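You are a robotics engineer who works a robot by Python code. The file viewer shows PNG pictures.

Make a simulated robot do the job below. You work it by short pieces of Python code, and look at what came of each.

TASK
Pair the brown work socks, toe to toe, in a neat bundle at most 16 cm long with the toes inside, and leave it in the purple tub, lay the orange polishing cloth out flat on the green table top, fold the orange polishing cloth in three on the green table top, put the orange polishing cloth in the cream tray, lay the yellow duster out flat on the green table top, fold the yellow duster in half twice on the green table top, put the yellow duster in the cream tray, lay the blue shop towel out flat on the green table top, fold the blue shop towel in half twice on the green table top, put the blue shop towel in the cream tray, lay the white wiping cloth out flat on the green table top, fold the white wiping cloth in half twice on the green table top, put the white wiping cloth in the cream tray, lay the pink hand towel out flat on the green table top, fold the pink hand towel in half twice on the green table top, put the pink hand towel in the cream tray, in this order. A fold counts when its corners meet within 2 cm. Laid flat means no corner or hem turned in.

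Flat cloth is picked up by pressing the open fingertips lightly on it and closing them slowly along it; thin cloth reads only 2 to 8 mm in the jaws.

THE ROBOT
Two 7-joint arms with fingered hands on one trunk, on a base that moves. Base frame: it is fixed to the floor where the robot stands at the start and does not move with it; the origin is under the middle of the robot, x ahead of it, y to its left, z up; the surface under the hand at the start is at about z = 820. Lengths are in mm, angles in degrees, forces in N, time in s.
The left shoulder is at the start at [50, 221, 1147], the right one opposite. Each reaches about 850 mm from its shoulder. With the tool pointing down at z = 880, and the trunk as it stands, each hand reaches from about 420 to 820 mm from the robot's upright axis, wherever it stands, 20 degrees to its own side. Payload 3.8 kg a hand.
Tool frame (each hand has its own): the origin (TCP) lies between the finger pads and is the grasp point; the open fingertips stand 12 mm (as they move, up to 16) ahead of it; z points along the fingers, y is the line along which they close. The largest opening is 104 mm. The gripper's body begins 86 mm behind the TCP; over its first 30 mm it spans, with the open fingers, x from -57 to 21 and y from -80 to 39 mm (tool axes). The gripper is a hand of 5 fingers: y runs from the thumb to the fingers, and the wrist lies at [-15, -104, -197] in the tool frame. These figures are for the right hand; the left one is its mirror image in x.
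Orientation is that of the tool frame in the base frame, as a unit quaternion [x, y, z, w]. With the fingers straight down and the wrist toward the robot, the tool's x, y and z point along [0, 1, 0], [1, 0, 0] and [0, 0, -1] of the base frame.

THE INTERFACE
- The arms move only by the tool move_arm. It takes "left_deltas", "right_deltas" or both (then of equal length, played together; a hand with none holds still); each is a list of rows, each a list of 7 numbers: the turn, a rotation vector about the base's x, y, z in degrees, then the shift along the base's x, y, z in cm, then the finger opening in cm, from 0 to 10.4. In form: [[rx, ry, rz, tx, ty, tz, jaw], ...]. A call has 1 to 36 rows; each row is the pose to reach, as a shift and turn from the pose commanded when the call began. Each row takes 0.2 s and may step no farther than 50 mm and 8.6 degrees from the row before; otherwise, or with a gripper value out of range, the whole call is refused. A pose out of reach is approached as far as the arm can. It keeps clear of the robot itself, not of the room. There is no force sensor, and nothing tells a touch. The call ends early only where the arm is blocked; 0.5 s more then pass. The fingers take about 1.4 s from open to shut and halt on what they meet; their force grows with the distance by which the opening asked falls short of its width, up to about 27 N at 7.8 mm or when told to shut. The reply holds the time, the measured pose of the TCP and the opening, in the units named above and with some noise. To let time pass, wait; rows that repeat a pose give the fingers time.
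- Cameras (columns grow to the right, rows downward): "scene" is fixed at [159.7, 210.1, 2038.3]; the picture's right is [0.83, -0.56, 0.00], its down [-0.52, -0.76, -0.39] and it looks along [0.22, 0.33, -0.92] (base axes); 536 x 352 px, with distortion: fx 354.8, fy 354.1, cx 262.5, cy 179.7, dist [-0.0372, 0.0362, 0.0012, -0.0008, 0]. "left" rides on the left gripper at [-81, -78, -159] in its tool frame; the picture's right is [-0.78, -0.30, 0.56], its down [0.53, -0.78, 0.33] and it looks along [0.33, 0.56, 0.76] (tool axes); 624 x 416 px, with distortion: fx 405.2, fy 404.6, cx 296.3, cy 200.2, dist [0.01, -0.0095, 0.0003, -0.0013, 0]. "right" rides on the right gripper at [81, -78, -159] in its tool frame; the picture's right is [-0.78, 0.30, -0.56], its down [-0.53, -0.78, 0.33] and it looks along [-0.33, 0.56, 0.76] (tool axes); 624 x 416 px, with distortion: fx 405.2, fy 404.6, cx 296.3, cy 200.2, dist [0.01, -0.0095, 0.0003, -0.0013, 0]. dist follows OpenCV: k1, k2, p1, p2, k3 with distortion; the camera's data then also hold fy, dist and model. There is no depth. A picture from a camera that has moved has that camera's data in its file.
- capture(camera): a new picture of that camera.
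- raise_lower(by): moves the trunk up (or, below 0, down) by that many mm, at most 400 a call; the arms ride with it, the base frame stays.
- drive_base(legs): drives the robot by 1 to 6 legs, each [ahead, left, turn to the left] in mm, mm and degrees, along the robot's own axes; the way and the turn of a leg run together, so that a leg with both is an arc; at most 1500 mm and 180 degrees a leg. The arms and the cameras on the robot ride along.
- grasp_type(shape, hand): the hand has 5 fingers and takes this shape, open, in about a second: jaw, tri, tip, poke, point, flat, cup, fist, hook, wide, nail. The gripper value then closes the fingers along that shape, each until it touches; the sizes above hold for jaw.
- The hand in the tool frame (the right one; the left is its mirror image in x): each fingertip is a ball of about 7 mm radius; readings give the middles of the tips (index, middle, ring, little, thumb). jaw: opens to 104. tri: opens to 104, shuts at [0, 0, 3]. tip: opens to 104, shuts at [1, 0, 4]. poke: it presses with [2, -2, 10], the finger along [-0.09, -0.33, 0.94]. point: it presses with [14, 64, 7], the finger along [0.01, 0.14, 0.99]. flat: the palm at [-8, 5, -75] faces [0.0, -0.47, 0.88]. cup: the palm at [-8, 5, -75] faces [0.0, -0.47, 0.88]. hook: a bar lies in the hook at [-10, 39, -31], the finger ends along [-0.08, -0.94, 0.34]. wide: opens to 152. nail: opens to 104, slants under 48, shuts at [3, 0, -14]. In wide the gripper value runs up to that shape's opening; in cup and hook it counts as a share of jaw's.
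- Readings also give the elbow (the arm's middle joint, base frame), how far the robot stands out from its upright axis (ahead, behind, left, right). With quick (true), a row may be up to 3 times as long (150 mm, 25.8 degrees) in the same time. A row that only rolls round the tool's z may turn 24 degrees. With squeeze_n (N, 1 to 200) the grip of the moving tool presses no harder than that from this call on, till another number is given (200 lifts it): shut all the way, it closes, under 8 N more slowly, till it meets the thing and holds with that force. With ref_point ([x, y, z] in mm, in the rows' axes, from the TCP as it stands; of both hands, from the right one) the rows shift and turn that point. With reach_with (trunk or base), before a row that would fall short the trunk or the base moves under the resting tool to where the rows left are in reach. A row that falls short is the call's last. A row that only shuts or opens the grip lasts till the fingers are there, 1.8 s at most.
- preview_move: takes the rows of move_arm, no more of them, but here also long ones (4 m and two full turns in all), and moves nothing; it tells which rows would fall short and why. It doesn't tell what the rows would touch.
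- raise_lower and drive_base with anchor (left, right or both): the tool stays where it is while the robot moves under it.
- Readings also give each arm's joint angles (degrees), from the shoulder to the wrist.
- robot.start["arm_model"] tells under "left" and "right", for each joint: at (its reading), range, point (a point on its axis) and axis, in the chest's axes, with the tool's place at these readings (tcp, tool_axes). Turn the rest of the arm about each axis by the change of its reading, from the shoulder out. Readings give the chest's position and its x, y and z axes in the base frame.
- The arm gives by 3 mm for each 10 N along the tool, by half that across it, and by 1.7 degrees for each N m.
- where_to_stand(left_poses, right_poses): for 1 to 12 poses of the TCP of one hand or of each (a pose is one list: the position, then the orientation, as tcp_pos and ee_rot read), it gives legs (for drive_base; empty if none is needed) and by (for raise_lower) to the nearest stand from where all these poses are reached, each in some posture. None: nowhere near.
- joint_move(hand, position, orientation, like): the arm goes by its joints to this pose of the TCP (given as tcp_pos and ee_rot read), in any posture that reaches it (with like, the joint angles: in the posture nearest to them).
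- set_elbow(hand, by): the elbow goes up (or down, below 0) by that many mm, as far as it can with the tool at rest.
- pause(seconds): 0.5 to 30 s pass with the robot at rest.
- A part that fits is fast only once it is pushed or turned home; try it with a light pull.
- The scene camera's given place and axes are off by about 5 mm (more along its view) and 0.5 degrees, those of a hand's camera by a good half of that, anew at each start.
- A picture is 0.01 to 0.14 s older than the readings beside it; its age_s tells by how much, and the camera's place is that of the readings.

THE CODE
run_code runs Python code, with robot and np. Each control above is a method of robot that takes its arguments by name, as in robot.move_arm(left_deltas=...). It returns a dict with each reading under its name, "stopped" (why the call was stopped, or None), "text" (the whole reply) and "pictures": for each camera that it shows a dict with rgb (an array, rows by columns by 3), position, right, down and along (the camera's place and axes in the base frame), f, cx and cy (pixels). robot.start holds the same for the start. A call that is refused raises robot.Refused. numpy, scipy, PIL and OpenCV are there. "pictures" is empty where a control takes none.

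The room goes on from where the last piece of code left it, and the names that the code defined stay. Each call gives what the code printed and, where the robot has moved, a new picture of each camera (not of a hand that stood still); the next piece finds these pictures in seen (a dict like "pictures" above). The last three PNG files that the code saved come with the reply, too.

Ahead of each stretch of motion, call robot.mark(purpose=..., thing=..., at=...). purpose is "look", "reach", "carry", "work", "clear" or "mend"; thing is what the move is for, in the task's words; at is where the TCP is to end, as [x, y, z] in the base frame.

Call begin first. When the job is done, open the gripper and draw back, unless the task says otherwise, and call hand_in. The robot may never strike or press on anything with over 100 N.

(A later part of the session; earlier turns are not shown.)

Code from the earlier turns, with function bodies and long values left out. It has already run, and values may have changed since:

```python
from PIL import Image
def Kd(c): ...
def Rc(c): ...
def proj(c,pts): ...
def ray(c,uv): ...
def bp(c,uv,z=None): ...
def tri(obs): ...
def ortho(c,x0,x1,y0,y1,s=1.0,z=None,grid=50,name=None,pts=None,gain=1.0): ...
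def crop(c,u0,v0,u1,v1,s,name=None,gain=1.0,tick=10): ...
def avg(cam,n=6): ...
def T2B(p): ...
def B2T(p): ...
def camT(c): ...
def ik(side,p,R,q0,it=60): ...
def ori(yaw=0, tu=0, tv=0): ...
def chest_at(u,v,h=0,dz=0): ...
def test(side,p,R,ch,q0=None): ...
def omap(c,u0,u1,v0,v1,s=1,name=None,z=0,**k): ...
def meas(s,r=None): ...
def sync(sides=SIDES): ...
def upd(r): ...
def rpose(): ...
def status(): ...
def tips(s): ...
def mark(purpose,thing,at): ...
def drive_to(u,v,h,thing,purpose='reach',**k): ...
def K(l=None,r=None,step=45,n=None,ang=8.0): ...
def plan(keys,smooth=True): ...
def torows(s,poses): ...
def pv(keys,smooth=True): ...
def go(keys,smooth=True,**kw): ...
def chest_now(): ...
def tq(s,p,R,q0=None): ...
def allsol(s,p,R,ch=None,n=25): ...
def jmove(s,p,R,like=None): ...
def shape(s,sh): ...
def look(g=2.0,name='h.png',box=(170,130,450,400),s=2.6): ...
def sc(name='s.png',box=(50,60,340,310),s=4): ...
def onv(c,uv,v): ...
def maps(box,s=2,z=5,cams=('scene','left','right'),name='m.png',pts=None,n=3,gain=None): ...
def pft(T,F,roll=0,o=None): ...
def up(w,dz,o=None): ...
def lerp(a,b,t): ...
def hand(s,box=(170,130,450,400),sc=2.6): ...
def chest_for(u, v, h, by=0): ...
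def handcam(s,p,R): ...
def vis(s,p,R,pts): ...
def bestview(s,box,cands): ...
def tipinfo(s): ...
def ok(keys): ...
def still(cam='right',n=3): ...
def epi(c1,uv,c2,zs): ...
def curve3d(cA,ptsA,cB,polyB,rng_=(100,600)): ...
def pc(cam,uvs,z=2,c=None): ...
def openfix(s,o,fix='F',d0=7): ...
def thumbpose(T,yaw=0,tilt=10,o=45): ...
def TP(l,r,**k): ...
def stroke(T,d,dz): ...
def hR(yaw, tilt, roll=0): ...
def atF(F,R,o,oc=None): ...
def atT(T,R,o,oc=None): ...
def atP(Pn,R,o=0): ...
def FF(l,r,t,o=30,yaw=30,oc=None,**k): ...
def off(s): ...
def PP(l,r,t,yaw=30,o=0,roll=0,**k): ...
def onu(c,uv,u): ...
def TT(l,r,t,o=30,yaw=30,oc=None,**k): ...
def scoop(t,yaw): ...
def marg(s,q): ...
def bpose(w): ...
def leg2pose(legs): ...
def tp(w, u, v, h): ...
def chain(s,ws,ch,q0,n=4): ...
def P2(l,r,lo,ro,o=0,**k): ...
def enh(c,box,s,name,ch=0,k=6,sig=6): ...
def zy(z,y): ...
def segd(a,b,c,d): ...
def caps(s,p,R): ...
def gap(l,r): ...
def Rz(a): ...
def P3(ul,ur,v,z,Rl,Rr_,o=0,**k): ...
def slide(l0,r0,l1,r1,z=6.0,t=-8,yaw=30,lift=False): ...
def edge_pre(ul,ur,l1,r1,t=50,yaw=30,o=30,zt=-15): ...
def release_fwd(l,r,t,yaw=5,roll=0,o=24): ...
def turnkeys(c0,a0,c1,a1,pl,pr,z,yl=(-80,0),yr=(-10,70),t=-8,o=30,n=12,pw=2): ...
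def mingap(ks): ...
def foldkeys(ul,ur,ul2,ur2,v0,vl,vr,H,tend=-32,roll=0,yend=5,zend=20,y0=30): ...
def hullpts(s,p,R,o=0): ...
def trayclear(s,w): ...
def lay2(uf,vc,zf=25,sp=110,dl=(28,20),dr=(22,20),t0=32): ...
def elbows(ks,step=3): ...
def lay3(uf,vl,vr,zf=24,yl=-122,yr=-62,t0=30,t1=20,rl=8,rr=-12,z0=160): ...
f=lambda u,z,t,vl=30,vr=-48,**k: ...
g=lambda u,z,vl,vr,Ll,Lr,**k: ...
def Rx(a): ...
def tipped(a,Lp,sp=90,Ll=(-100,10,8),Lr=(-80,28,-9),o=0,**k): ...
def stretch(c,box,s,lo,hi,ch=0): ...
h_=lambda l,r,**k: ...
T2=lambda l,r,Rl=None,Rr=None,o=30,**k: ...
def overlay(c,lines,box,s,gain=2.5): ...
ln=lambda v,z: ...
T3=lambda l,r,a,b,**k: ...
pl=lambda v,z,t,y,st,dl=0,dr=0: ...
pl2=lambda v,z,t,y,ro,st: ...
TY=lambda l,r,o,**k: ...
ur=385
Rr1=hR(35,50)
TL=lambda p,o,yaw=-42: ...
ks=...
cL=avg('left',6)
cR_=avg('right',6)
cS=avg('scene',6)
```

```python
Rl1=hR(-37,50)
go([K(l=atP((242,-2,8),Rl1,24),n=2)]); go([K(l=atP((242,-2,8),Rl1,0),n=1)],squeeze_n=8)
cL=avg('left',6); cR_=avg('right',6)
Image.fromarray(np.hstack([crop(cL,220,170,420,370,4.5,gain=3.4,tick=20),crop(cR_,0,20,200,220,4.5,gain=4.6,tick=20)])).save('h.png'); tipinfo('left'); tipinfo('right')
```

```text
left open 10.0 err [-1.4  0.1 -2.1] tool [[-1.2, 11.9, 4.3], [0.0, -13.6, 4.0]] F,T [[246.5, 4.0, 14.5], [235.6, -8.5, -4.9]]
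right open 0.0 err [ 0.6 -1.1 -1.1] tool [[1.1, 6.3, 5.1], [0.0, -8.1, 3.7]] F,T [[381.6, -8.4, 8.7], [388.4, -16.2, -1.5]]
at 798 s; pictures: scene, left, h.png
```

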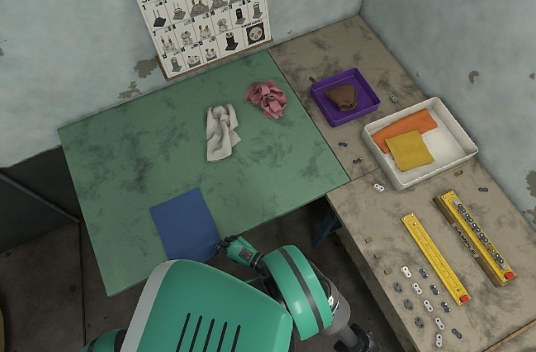

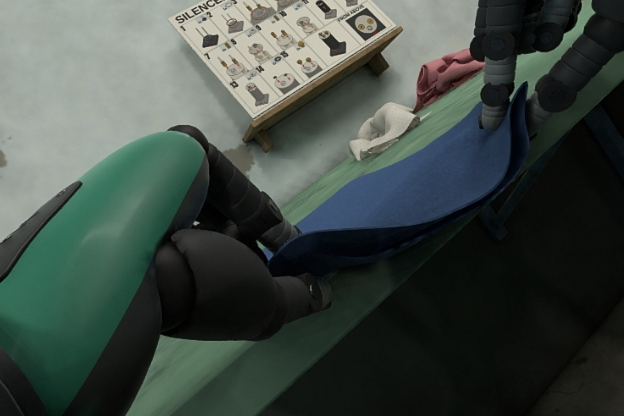

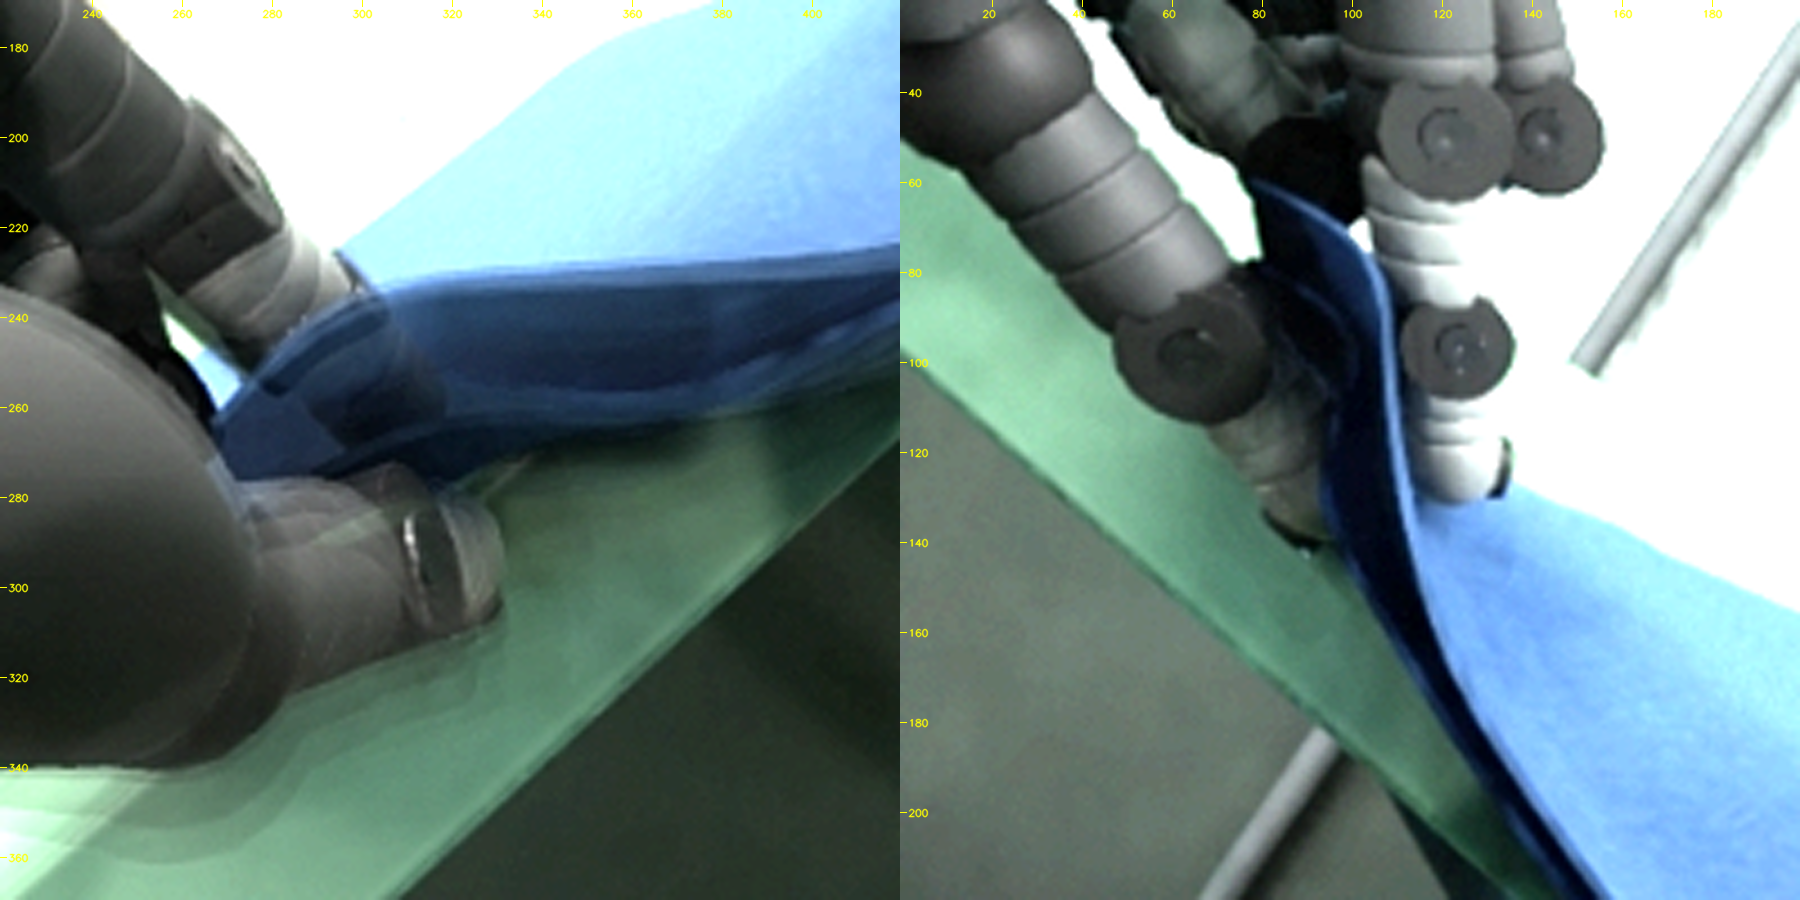

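```python
a=np.hstack([hand('left'),hand('right')]); Image.fromarray(a).save('h2.png')
ul,ur=242,385
FK2=foldkeys(ul,ur,ul-1,ur+1,-6,204,211,94,tend=-34,roll=18,yend=12,zend=21,y0=35)
print(mingap(FK2),elbows(FK2)); assert ok(FK2)
mark('work','blue shop towel',(ur,211,21)); go(FK2[:5]); cs=maps((180,440,70,270),s=2.4,z=3,n=4,gain={'left':2.2,'right':2.4,'scene':1.8}); look(g=2.4,box=(100,100,520,416),s=2.1); tipinfo('left'); tipinfo('right')
```

```text
((27, 'cam', 'cam'), 17) {'left': [248, 260, 272, 275, 287, 294, 295, 289, 289], 'right': [208, 224, 258, 258, 277, 291, 295, 290, 290]}
left open 0.2 err [-0.  -0.7 -0.8] tool [[-1.6, 6.4, 5.7], [1.5, -9.1, 4.3]] F,T [[244.4, 151.1, 72.0], [238.3, 138.3, 79.1]]
right open 0.0 err [ 0.2 -0.3 -0.8] tool [[1.1, 5.5, 4.6], [-0.5, -10.3, 4.0]] F,T [[383.6, 156.4, 73.2], [388.2, 142.8, 80.1]]
at 803 s; pictures: scene, right, left, h2.png, m.png, h.png
```

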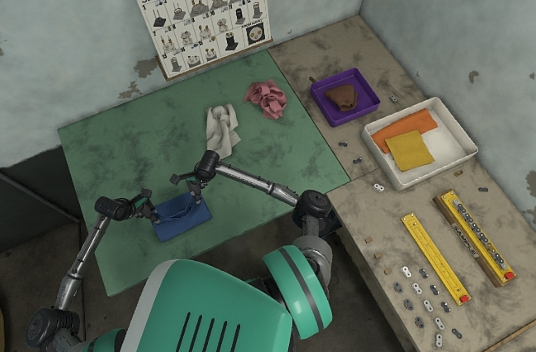

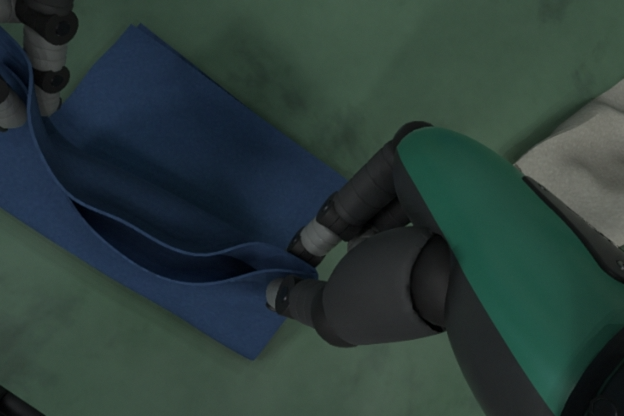

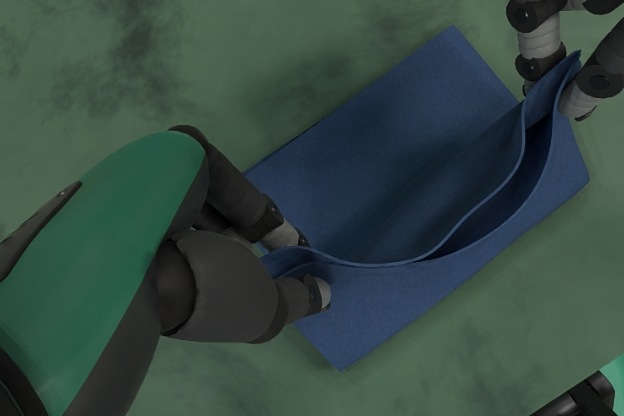

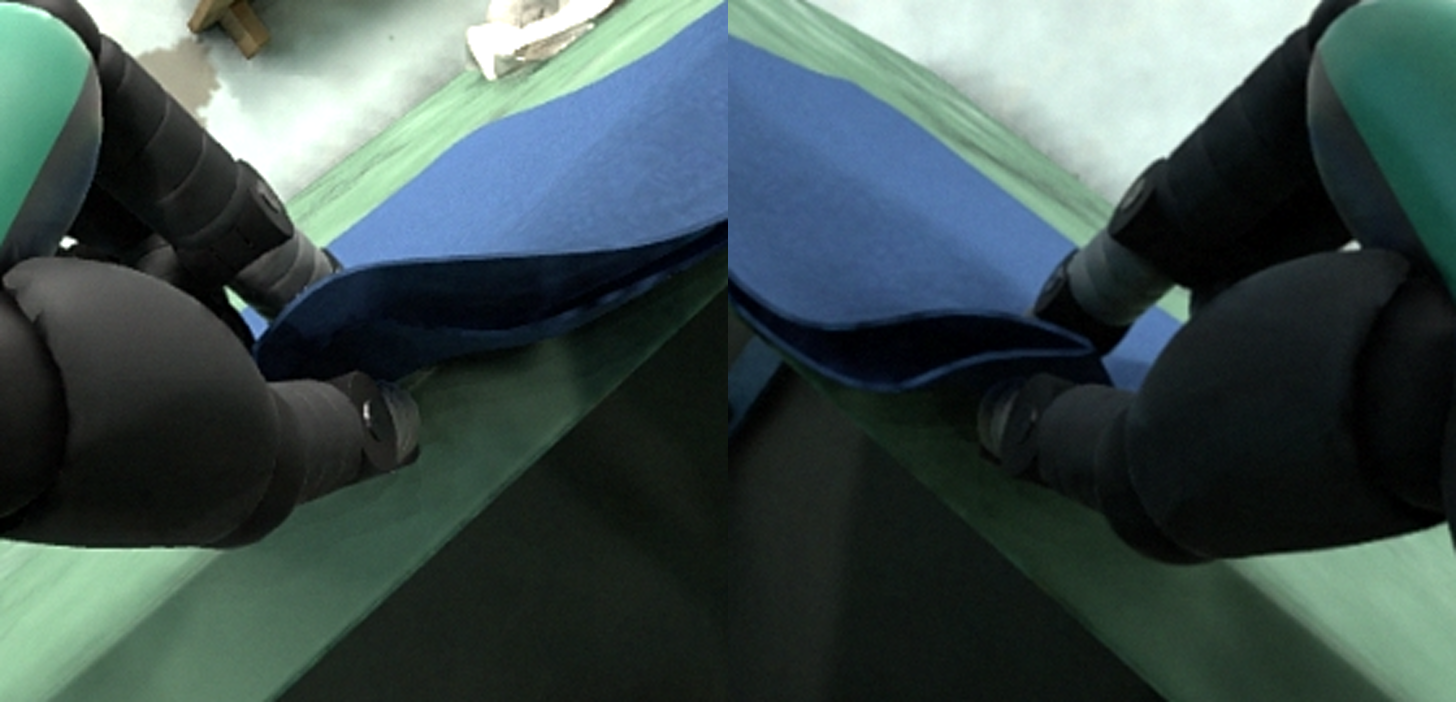

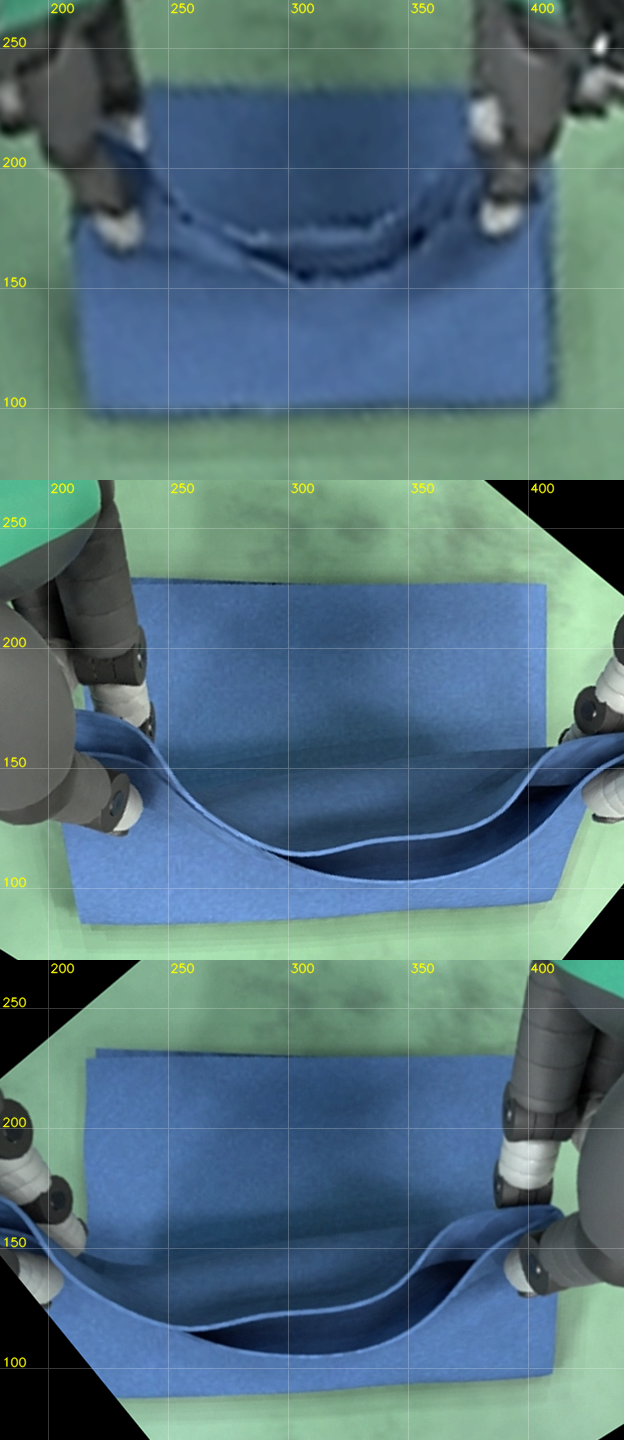

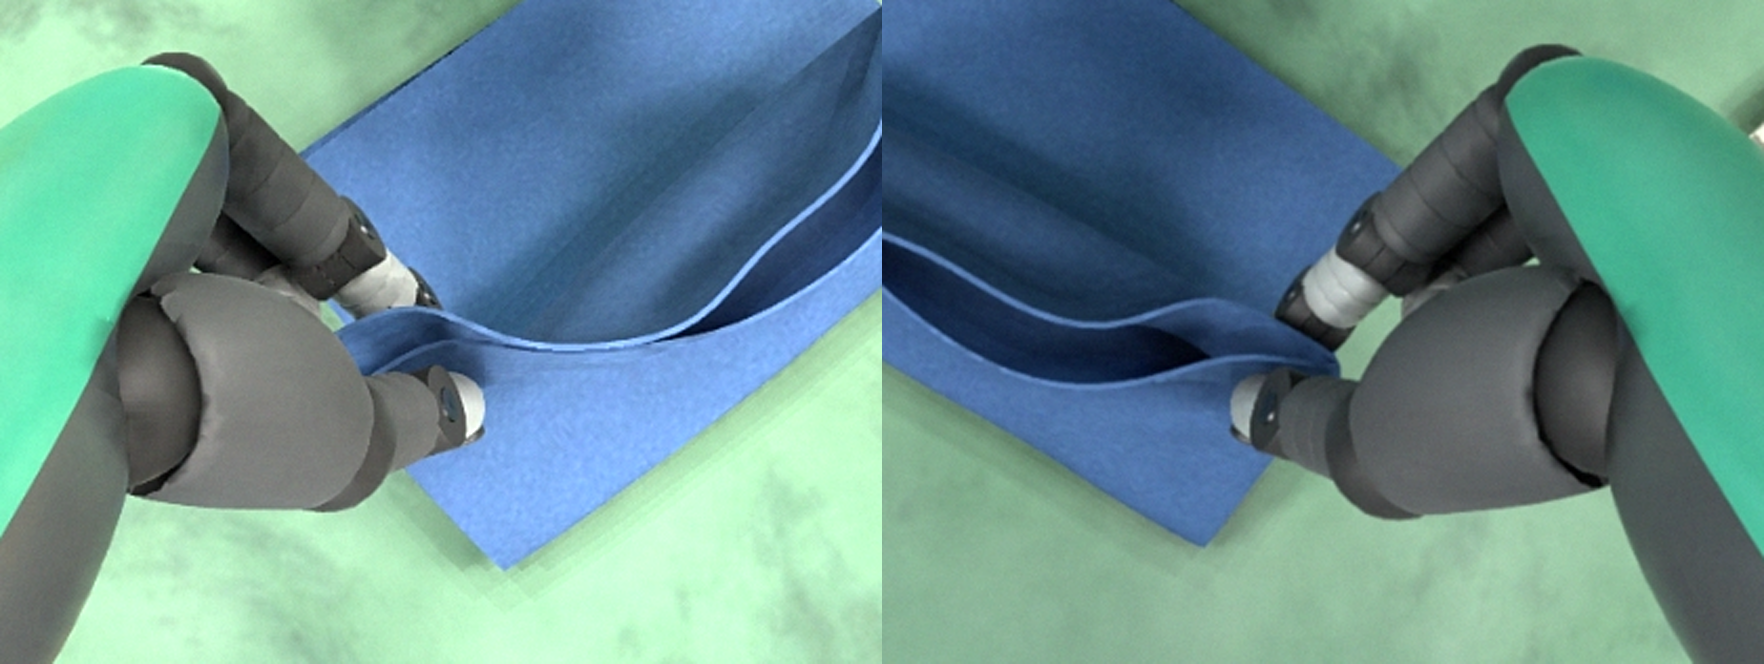

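```python
Lp,Rp=(240,201,21),(389,207,21)
ks=[PP((240,178,48),(388,184,48),-35,yaw=11,roll=22,step=18),PP((240,194,34),(389,200,34),-38,yaw=10,roll=24,step=11),PP(Lp,Rp,-38,yaw=10,roll=24,step=7)]
kr=release_fwd(Lp,Rp,-38,yaw=10,roll=24)
print(mingap(ks+kr)); assert ok(ks+kr)
go(ks); cs=maps((180,440,70,270),s=2.4,z=4,n=3,gain={'left':2.2,'right':2.4,'scene':1.8}); look(g=2.4,box=(100,100,520,416),s=2.1); tipinfo('left'); tipinfo('right')
```

```text
((44, 'cam', 'cam'), 0)
left open 0.2 err [ 1.3 -0.5 -0.5] tool [[-2.4, 6.2, 5.0], [1.5, -9.1, 4.3]] F,T [[244.9, 204.5, 16.2], [238.9, 192.7, 24.9]]
right open 0.0 err [ 1.8  0.6 -0.1] tool [[1.1, 5.5, 4.6], [-0.5, -10.3, 4.0]] F,T [[388.7, 211.2, 16.9], [392.5, 199.1, 26.6]]
at 805 s; pictures: scene, right, left, m.png, h.png
```

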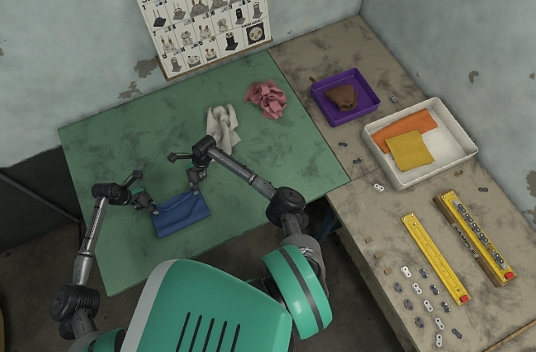

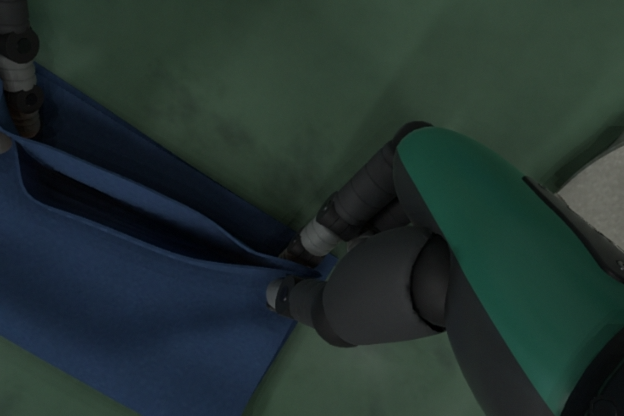

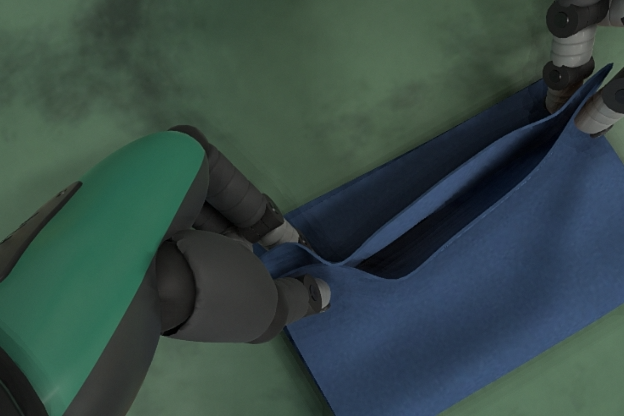

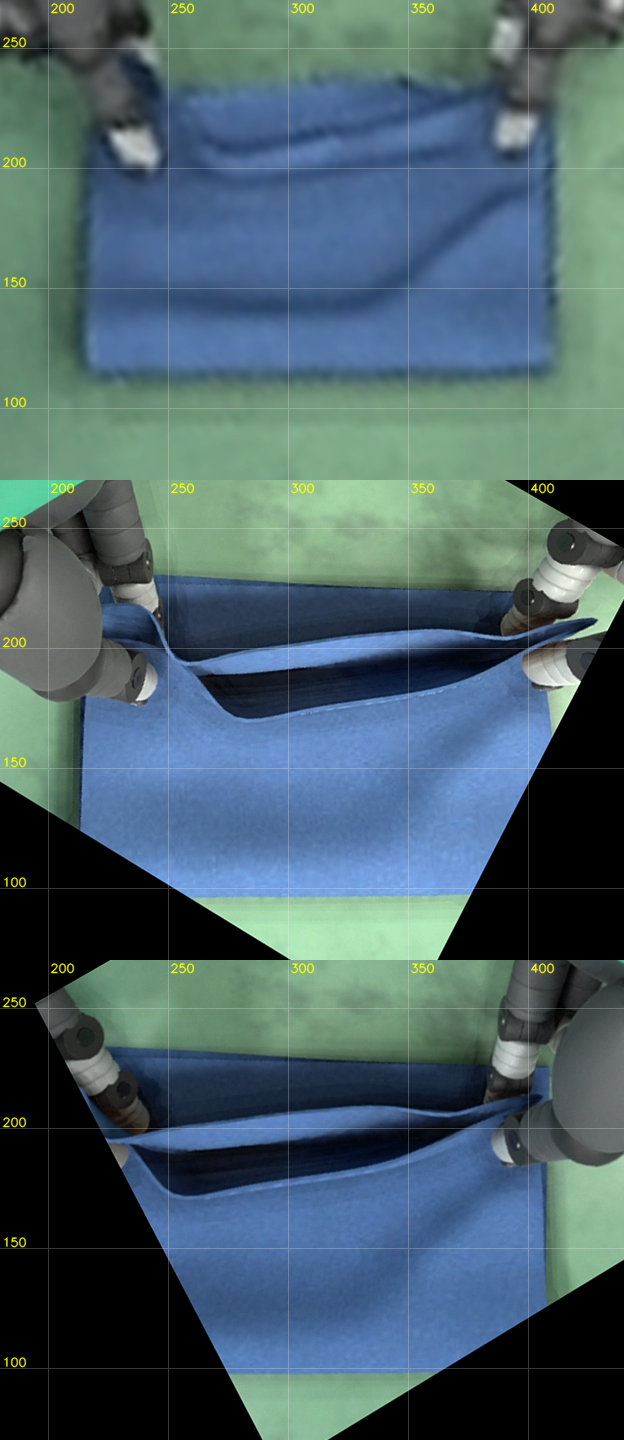

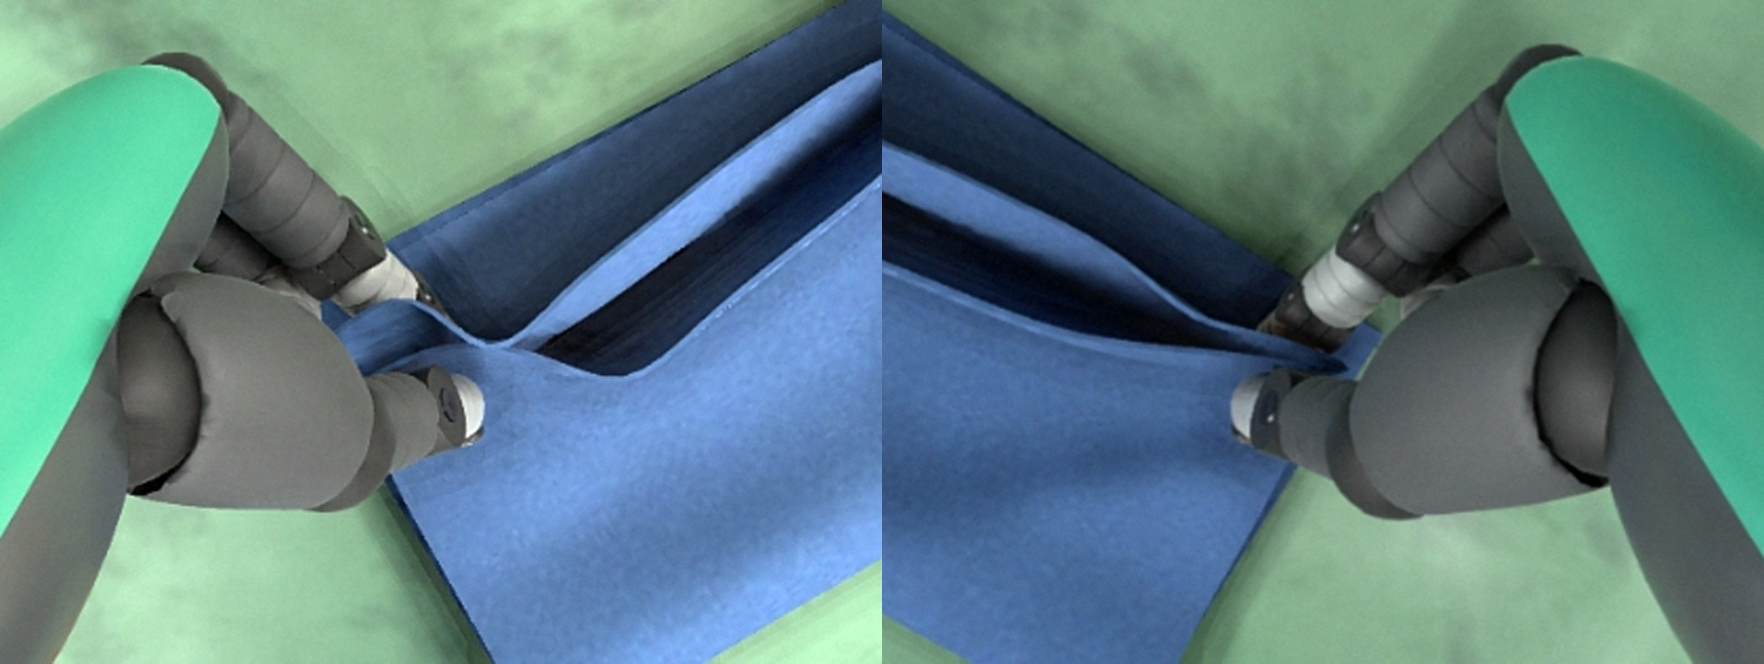

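```python
Rl,Rr_=hR(-10,-38,24),hR(10,-38,-24)
Fl=np.array(Lp)+Rl[:,1]*7; Fr=np.array(Rp)+Rr_[:,1]*7
f_=lambda d,oo,n:K(l=atF(Fl+d,Rl,oo),r=atF(Fr+d,Rr_,oo),n=n)
kr=[f_(np.array([0,1,0]),16,3),f_(np.array([0,24,-1]),16,3),f_(np.array([0,46,2]),18,2),f_(np.array([0,52,24]),24,2),FF((232,235,85),(395,235,85),-16,yaw=30,step=20)]
print(mingap(kr)); assert ok(kr)
mark('clear','blue shop towel',(395,235,85)); go(kr); cs=maps((180,440,70,270),s=2.4,z=5,n=5,gain={'left':2.2,'right':2.4,'scene':1.8}); look(g=2.4,box=(100,100,520,416),s=2.1)
```

```text
((17, 'cam', 'cam'), 14)
at 810 s; pictures: scene, right, left, m.png, h.png
```

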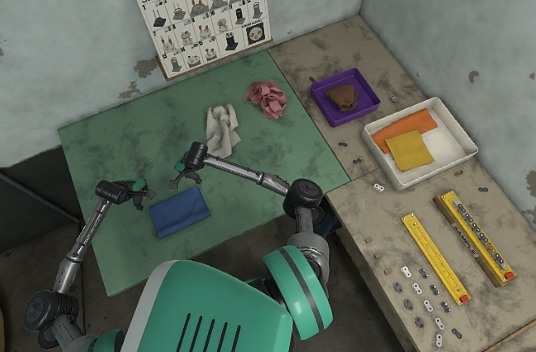

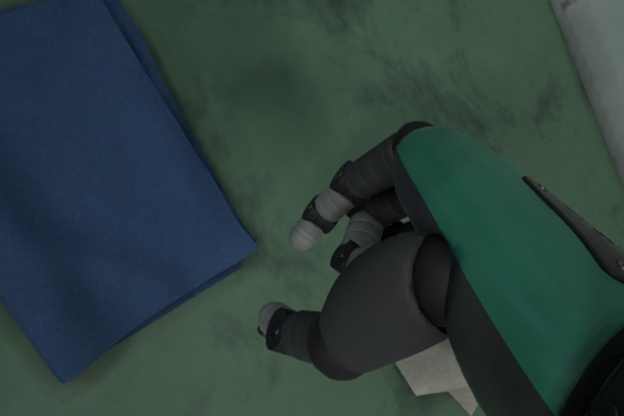

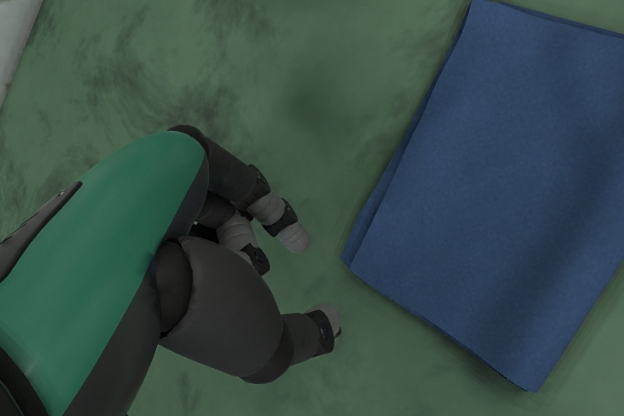

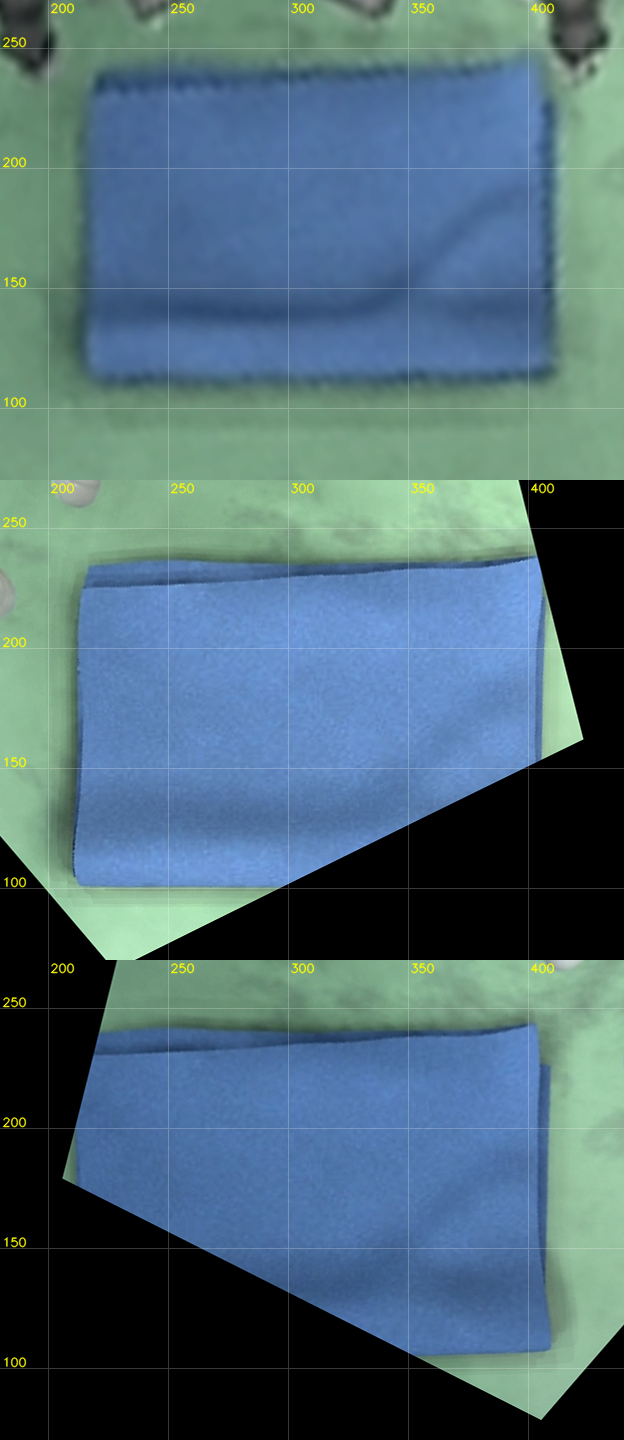

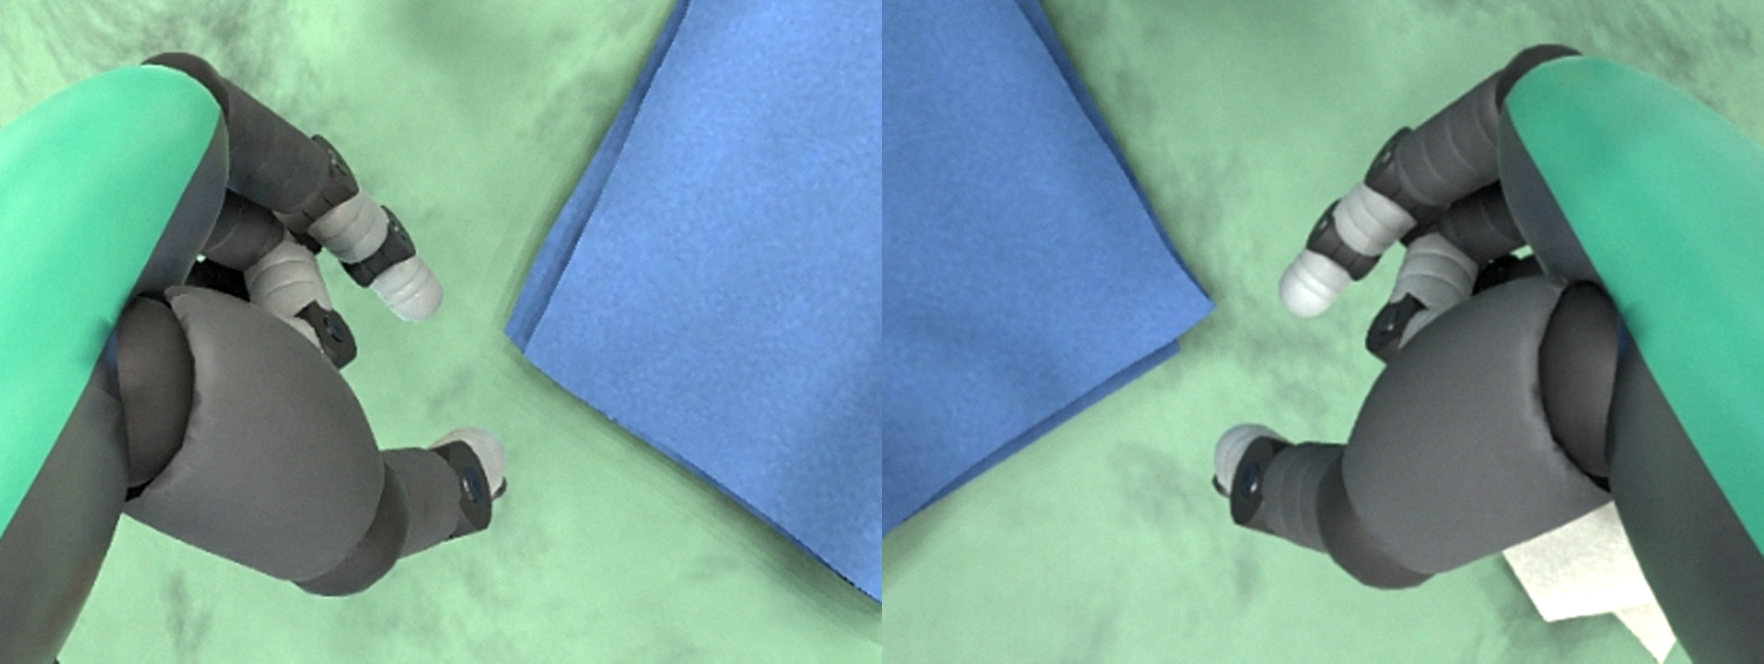

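```python
ks=[K(l=atF((234,160,60),hR(-34,-8),30),r=atF((388,150,48),hR(34,-8),30),step=30),K(l=atF((238,135,48),hR(-34,-8),30),r=atF((388,127,30),hR(34,-8),30),step=15),K(r=atF((388,126,17),hR(34,-8),30),step=6.5),K(r=atF((389,116,17),hR(34,-8),30),step=5),K(r=atF((389,116,17),hR(34,-8),30),n=1)]
print(mingap(ks)); assert ok(ks)
mark('work','blue shop towel',(389,116,17)); go(ks); tipinfo('right'); cs=maps((180,440,70,270),s=2.4,z=5,n=5,gain={'left':2.2,'right':2.4,'scene':1.8})
```

```text
((29, 'cam', 'cam'), 0)
right open 30.1 err [ 0.8 -0.5 -0.4] tool [[-0.6, 22.4, 4.8], [0.3, -22.5, 2.7]] F,T [[390.2, 116.1, 15.7], [414.1, 78.9, 24.1]]
at 812 s; pictures: scene, right, left, m.png
```

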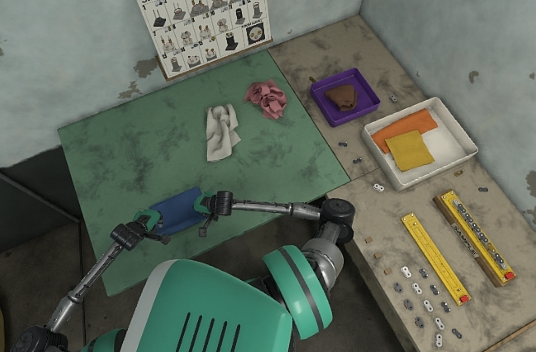

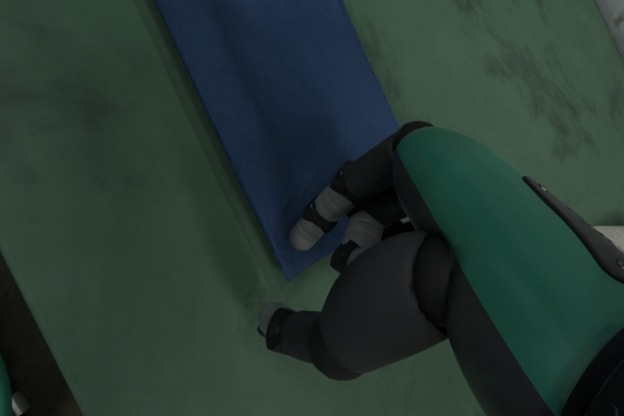

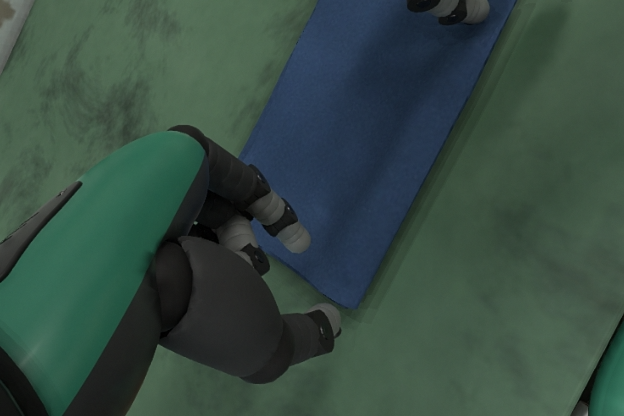

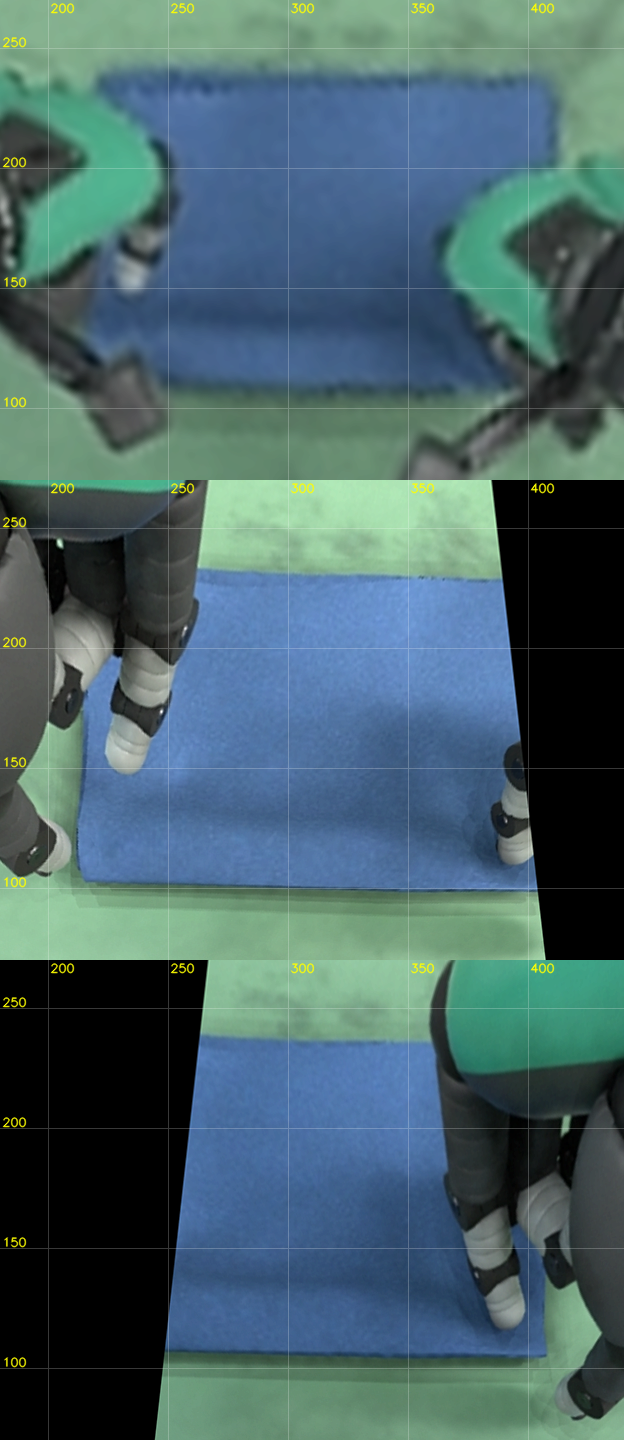

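```python
import inspect
try:
    status()
except Exception as e: print(e)
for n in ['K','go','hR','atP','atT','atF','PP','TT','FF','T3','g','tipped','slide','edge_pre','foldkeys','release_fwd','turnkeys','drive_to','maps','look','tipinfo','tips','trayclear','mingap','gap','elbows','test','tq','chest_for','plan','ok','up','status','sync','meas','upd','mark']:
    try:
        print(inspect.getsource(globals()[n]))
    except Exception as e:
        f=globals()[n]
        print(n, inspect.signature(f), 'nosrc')
```

```text
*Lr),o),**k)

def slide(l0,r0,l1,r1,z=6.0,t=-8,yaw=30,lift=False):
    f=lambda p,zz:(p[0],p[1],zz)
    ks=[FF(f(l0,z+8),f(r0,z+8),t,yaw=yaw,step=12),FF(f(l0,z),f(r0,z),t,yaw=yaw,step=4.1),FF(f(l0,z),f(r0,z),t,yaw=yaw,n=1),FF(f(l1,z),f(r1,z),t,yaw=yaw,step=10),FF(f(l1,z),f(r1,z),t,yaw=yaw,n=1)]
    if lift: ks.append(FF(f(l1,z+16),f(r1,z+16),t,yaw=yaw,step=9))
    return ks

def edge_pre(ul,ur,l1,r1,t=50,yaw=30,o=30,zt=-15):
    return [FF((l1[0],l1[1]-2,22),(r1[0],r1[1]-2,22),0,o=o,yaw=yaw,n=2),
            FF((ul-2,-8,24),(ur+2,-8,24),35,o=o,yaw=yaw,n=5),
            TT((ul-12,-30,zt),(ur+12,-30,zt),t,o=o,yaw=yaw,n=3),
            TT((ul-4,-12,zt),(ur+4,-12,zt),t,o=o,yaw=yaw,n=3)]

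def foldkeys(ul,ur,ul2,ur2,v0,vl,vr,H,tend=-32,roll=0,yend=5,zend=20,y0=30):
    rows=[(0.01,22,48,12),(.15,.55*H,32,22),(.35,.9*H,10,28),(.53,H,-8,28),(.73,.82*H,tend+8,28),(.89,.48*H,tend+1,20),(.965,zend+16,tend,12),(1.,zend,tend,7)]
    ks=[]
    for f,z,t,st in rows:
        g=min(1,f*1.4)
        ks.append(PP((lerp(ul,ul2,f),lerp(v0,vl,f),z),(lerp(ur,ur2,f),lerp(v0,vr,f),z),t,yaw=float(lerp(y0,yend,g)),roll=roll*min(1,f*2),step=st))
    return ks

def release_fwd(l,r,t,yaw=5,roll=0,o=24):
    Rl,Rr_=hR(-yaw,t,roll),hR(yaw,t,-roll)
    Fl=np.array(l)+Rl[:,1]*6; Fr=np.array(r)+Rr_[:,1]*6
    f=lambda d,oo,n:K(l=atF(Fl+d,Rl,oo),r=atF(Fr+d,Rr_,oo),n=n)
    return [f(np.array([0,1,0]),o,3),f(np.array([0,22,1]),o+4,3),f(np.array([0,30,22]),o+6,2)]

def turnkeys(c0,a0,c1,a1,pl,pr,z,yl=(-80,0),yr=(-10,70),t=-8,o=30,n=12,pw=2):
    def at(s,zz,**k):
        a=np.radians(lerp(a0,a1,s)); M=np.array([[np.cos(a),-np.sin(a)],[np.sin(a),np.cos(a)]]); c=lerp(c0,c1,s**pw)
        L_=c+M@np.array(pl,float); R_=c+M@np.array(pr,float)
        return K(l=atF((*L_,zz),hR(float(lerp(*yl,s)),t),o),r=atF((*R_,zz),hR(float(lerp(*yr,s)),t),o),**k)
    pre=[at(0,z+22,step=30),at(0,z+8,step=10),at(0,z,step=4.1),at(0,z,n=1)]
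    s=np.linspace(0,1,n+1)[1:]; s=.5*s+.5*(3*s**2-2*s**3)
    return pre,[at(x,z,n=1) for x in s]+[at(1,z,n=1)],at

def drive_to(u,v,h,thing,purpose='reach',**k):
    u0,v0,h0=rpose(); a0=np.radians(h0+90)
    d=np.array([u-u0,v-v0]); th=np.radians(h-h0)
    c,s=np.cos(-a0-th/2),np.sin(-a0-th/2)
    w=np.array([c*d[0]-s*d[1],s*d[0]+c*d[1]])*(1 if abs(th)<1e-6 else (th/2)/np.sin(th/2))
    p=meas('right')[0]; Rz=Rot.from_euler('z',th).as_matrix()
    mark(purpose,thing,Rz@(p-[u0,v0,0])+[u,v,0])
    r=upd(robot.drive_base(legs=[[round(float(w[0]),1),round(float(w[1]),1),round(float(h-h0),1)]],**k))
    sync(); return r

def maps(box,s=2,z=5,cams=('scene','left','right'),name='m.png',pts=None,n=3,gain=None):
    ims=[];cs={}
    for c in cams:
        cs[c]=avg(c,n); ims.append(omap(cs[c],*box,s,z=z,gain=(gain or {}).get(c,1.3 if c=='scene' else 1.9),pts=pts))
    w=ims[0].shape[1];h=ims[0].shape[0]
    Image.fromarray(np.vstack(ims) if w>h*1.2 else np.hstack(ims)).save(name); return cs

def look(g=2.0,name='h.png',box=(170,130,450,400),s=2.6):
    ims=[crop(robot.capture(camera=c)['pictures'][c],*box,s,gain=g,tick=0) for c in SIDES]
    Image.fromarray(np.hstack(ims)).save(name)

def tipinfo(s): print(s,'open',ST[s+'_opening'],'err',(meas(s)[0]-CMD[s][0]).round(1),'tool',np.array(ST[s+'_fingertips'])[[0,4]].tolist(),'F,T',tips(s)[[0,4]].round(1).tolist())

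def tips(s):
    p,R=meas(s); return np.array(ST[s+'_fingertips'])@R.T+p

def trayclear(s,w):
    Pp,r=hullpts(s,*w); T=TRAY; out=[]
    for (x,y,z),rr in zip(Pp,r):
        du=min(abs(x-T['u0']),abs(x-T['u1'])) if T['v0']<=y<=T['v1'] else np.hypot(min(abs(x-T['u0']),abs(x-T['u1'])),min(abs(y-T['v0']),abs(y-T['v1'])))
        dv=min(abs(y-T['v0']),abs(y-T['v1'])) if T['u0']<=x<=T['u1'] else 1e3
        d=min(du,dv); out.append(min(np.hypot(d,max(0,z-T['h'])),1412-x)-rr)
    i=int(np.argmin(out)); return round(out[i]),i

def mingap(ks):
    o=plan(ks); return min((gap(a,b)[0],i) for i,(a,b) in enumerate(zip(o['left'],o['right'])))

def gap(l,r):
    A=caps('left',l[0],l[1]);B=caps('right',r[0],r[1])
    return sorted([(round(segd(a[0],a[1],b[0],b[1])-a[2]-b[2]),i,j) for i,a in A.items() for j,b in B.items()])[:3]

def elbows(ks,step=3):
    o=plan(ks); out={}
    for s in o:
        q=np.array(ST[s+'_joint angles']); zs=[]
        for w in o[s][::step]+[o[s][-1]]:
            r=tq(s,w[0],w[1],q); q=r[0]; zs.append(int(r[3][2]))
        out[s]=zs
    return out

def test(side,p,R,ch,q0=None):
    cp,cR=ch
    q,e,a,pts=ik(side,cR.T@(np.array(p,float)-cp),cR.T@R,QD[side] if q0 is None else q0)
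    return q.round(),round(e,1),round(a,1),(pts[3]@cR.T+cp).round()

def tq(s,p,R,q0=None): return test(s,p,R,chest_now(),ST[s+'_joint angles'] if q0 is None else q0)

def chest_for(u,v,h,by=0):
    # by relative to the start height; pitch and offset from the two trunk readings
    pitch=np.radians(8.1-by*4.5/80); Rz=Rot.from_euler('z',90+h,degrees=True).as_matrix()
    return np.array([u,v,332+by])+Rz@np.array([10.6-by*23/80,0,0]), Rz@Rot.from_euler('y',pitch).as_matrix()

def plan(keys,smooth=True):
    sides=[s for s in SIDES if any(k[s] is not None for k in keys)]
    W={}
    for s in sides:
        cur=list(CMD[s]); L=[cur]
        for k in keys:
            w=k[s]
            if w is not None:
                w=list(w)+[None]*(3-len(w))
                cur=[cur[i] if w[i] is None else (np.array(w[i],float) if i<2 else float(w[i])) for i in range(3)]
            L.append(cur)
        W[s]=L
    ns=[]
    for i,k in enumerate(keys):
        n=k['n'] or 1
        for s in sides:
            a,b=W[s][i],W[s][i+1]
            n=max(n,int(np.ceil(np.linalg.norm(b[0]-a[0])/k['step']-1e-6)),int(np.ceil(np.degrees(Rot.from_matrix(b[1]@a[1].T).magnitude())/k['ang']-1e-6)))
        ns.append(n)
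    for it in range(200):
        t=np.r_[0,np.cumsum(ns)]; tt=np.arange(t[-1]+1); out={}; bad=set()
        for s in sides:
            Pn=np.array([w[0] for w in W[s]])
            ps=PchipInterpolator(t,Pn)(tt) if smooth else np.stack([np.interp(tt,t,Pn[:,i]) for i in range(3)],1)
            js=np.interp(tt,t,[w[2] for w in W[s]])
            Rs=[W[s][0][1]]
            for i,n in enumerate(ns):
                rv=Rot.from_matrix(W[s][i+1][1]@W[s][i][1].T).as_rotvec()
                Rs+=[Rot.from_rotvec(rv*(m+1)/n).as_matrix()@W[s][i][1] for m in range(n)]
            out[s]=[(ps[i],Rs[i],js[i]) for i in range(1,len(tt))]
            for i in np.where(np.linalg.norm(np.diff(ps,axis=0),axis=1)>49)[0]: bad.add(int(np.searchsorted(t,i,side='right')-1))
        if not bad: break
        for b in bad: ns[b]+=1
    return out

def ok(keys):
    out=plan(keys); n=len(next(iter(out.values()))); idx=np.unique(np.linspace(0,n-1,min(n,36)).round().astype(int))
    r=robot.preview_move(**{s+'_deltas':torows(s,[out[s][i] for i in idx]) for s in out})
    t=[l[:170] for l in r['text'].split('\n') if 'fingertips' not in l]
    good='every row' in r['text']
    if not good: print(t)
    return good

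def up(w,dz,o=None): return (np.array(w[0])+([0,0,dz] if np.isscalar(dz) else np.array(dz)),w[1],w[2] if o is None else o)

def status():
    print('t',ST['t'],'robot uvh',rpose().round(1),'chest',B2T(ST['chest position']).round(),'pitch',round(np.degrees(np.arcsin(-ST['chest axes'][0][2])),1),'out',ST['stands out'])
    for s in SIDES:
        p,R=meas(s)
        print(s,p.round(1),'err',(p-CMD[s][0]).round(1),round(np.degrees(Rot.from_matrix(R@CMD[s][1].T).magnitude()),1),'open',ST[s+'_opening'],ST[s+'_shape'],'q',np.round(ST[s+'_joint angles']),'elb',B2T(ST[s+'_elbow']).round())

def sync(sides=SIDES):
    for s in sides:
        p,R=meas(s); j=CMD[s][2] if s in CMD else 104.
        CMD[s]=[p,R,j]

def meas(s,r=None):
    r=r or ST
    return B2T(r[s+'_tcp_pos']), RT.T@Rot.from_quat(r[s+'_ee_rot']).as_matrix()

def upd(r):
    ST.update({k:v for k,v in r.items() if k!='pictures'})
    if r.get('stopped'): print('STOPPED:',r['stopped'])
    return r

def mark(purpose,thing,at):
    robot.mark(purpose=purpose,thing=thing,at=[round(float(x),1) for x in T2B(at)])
at 812 s; pictures: none, as the robot has not moved
```

```python
status()
```

```text
t 812.3 robot uvh [ 306.9 -303.7   -0.1] chest [ 303. -316.  415.] pitch 3.5 out [483.0, 389.0, 485.0, 495.0]
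left [225.9 116.5  54.6] err [-0.2 -0.9 -0.4] 0.2 open 28.1 tip q [ 47.  46. -65. 116.  43. -68.  30.] elb [-107. -113.  260.]
right [401.7  97.9  23.6] err [ 0.8 -0.5 -0.4] 0.1 open 30.1 tip q [ 37.  48. -60. 118.  39. -65.  28.] elb [ 728. -146.  240.]
at 812 s; pictures: none, as the robot has not moved
```

```python
S=avg('scene',4)
Image.fromarray(omap(S,-30,1420,-160,740,1.0,z=3,gain=1.3)).save('all.png')
```

```text
at 812 s; pictures: all.png
```

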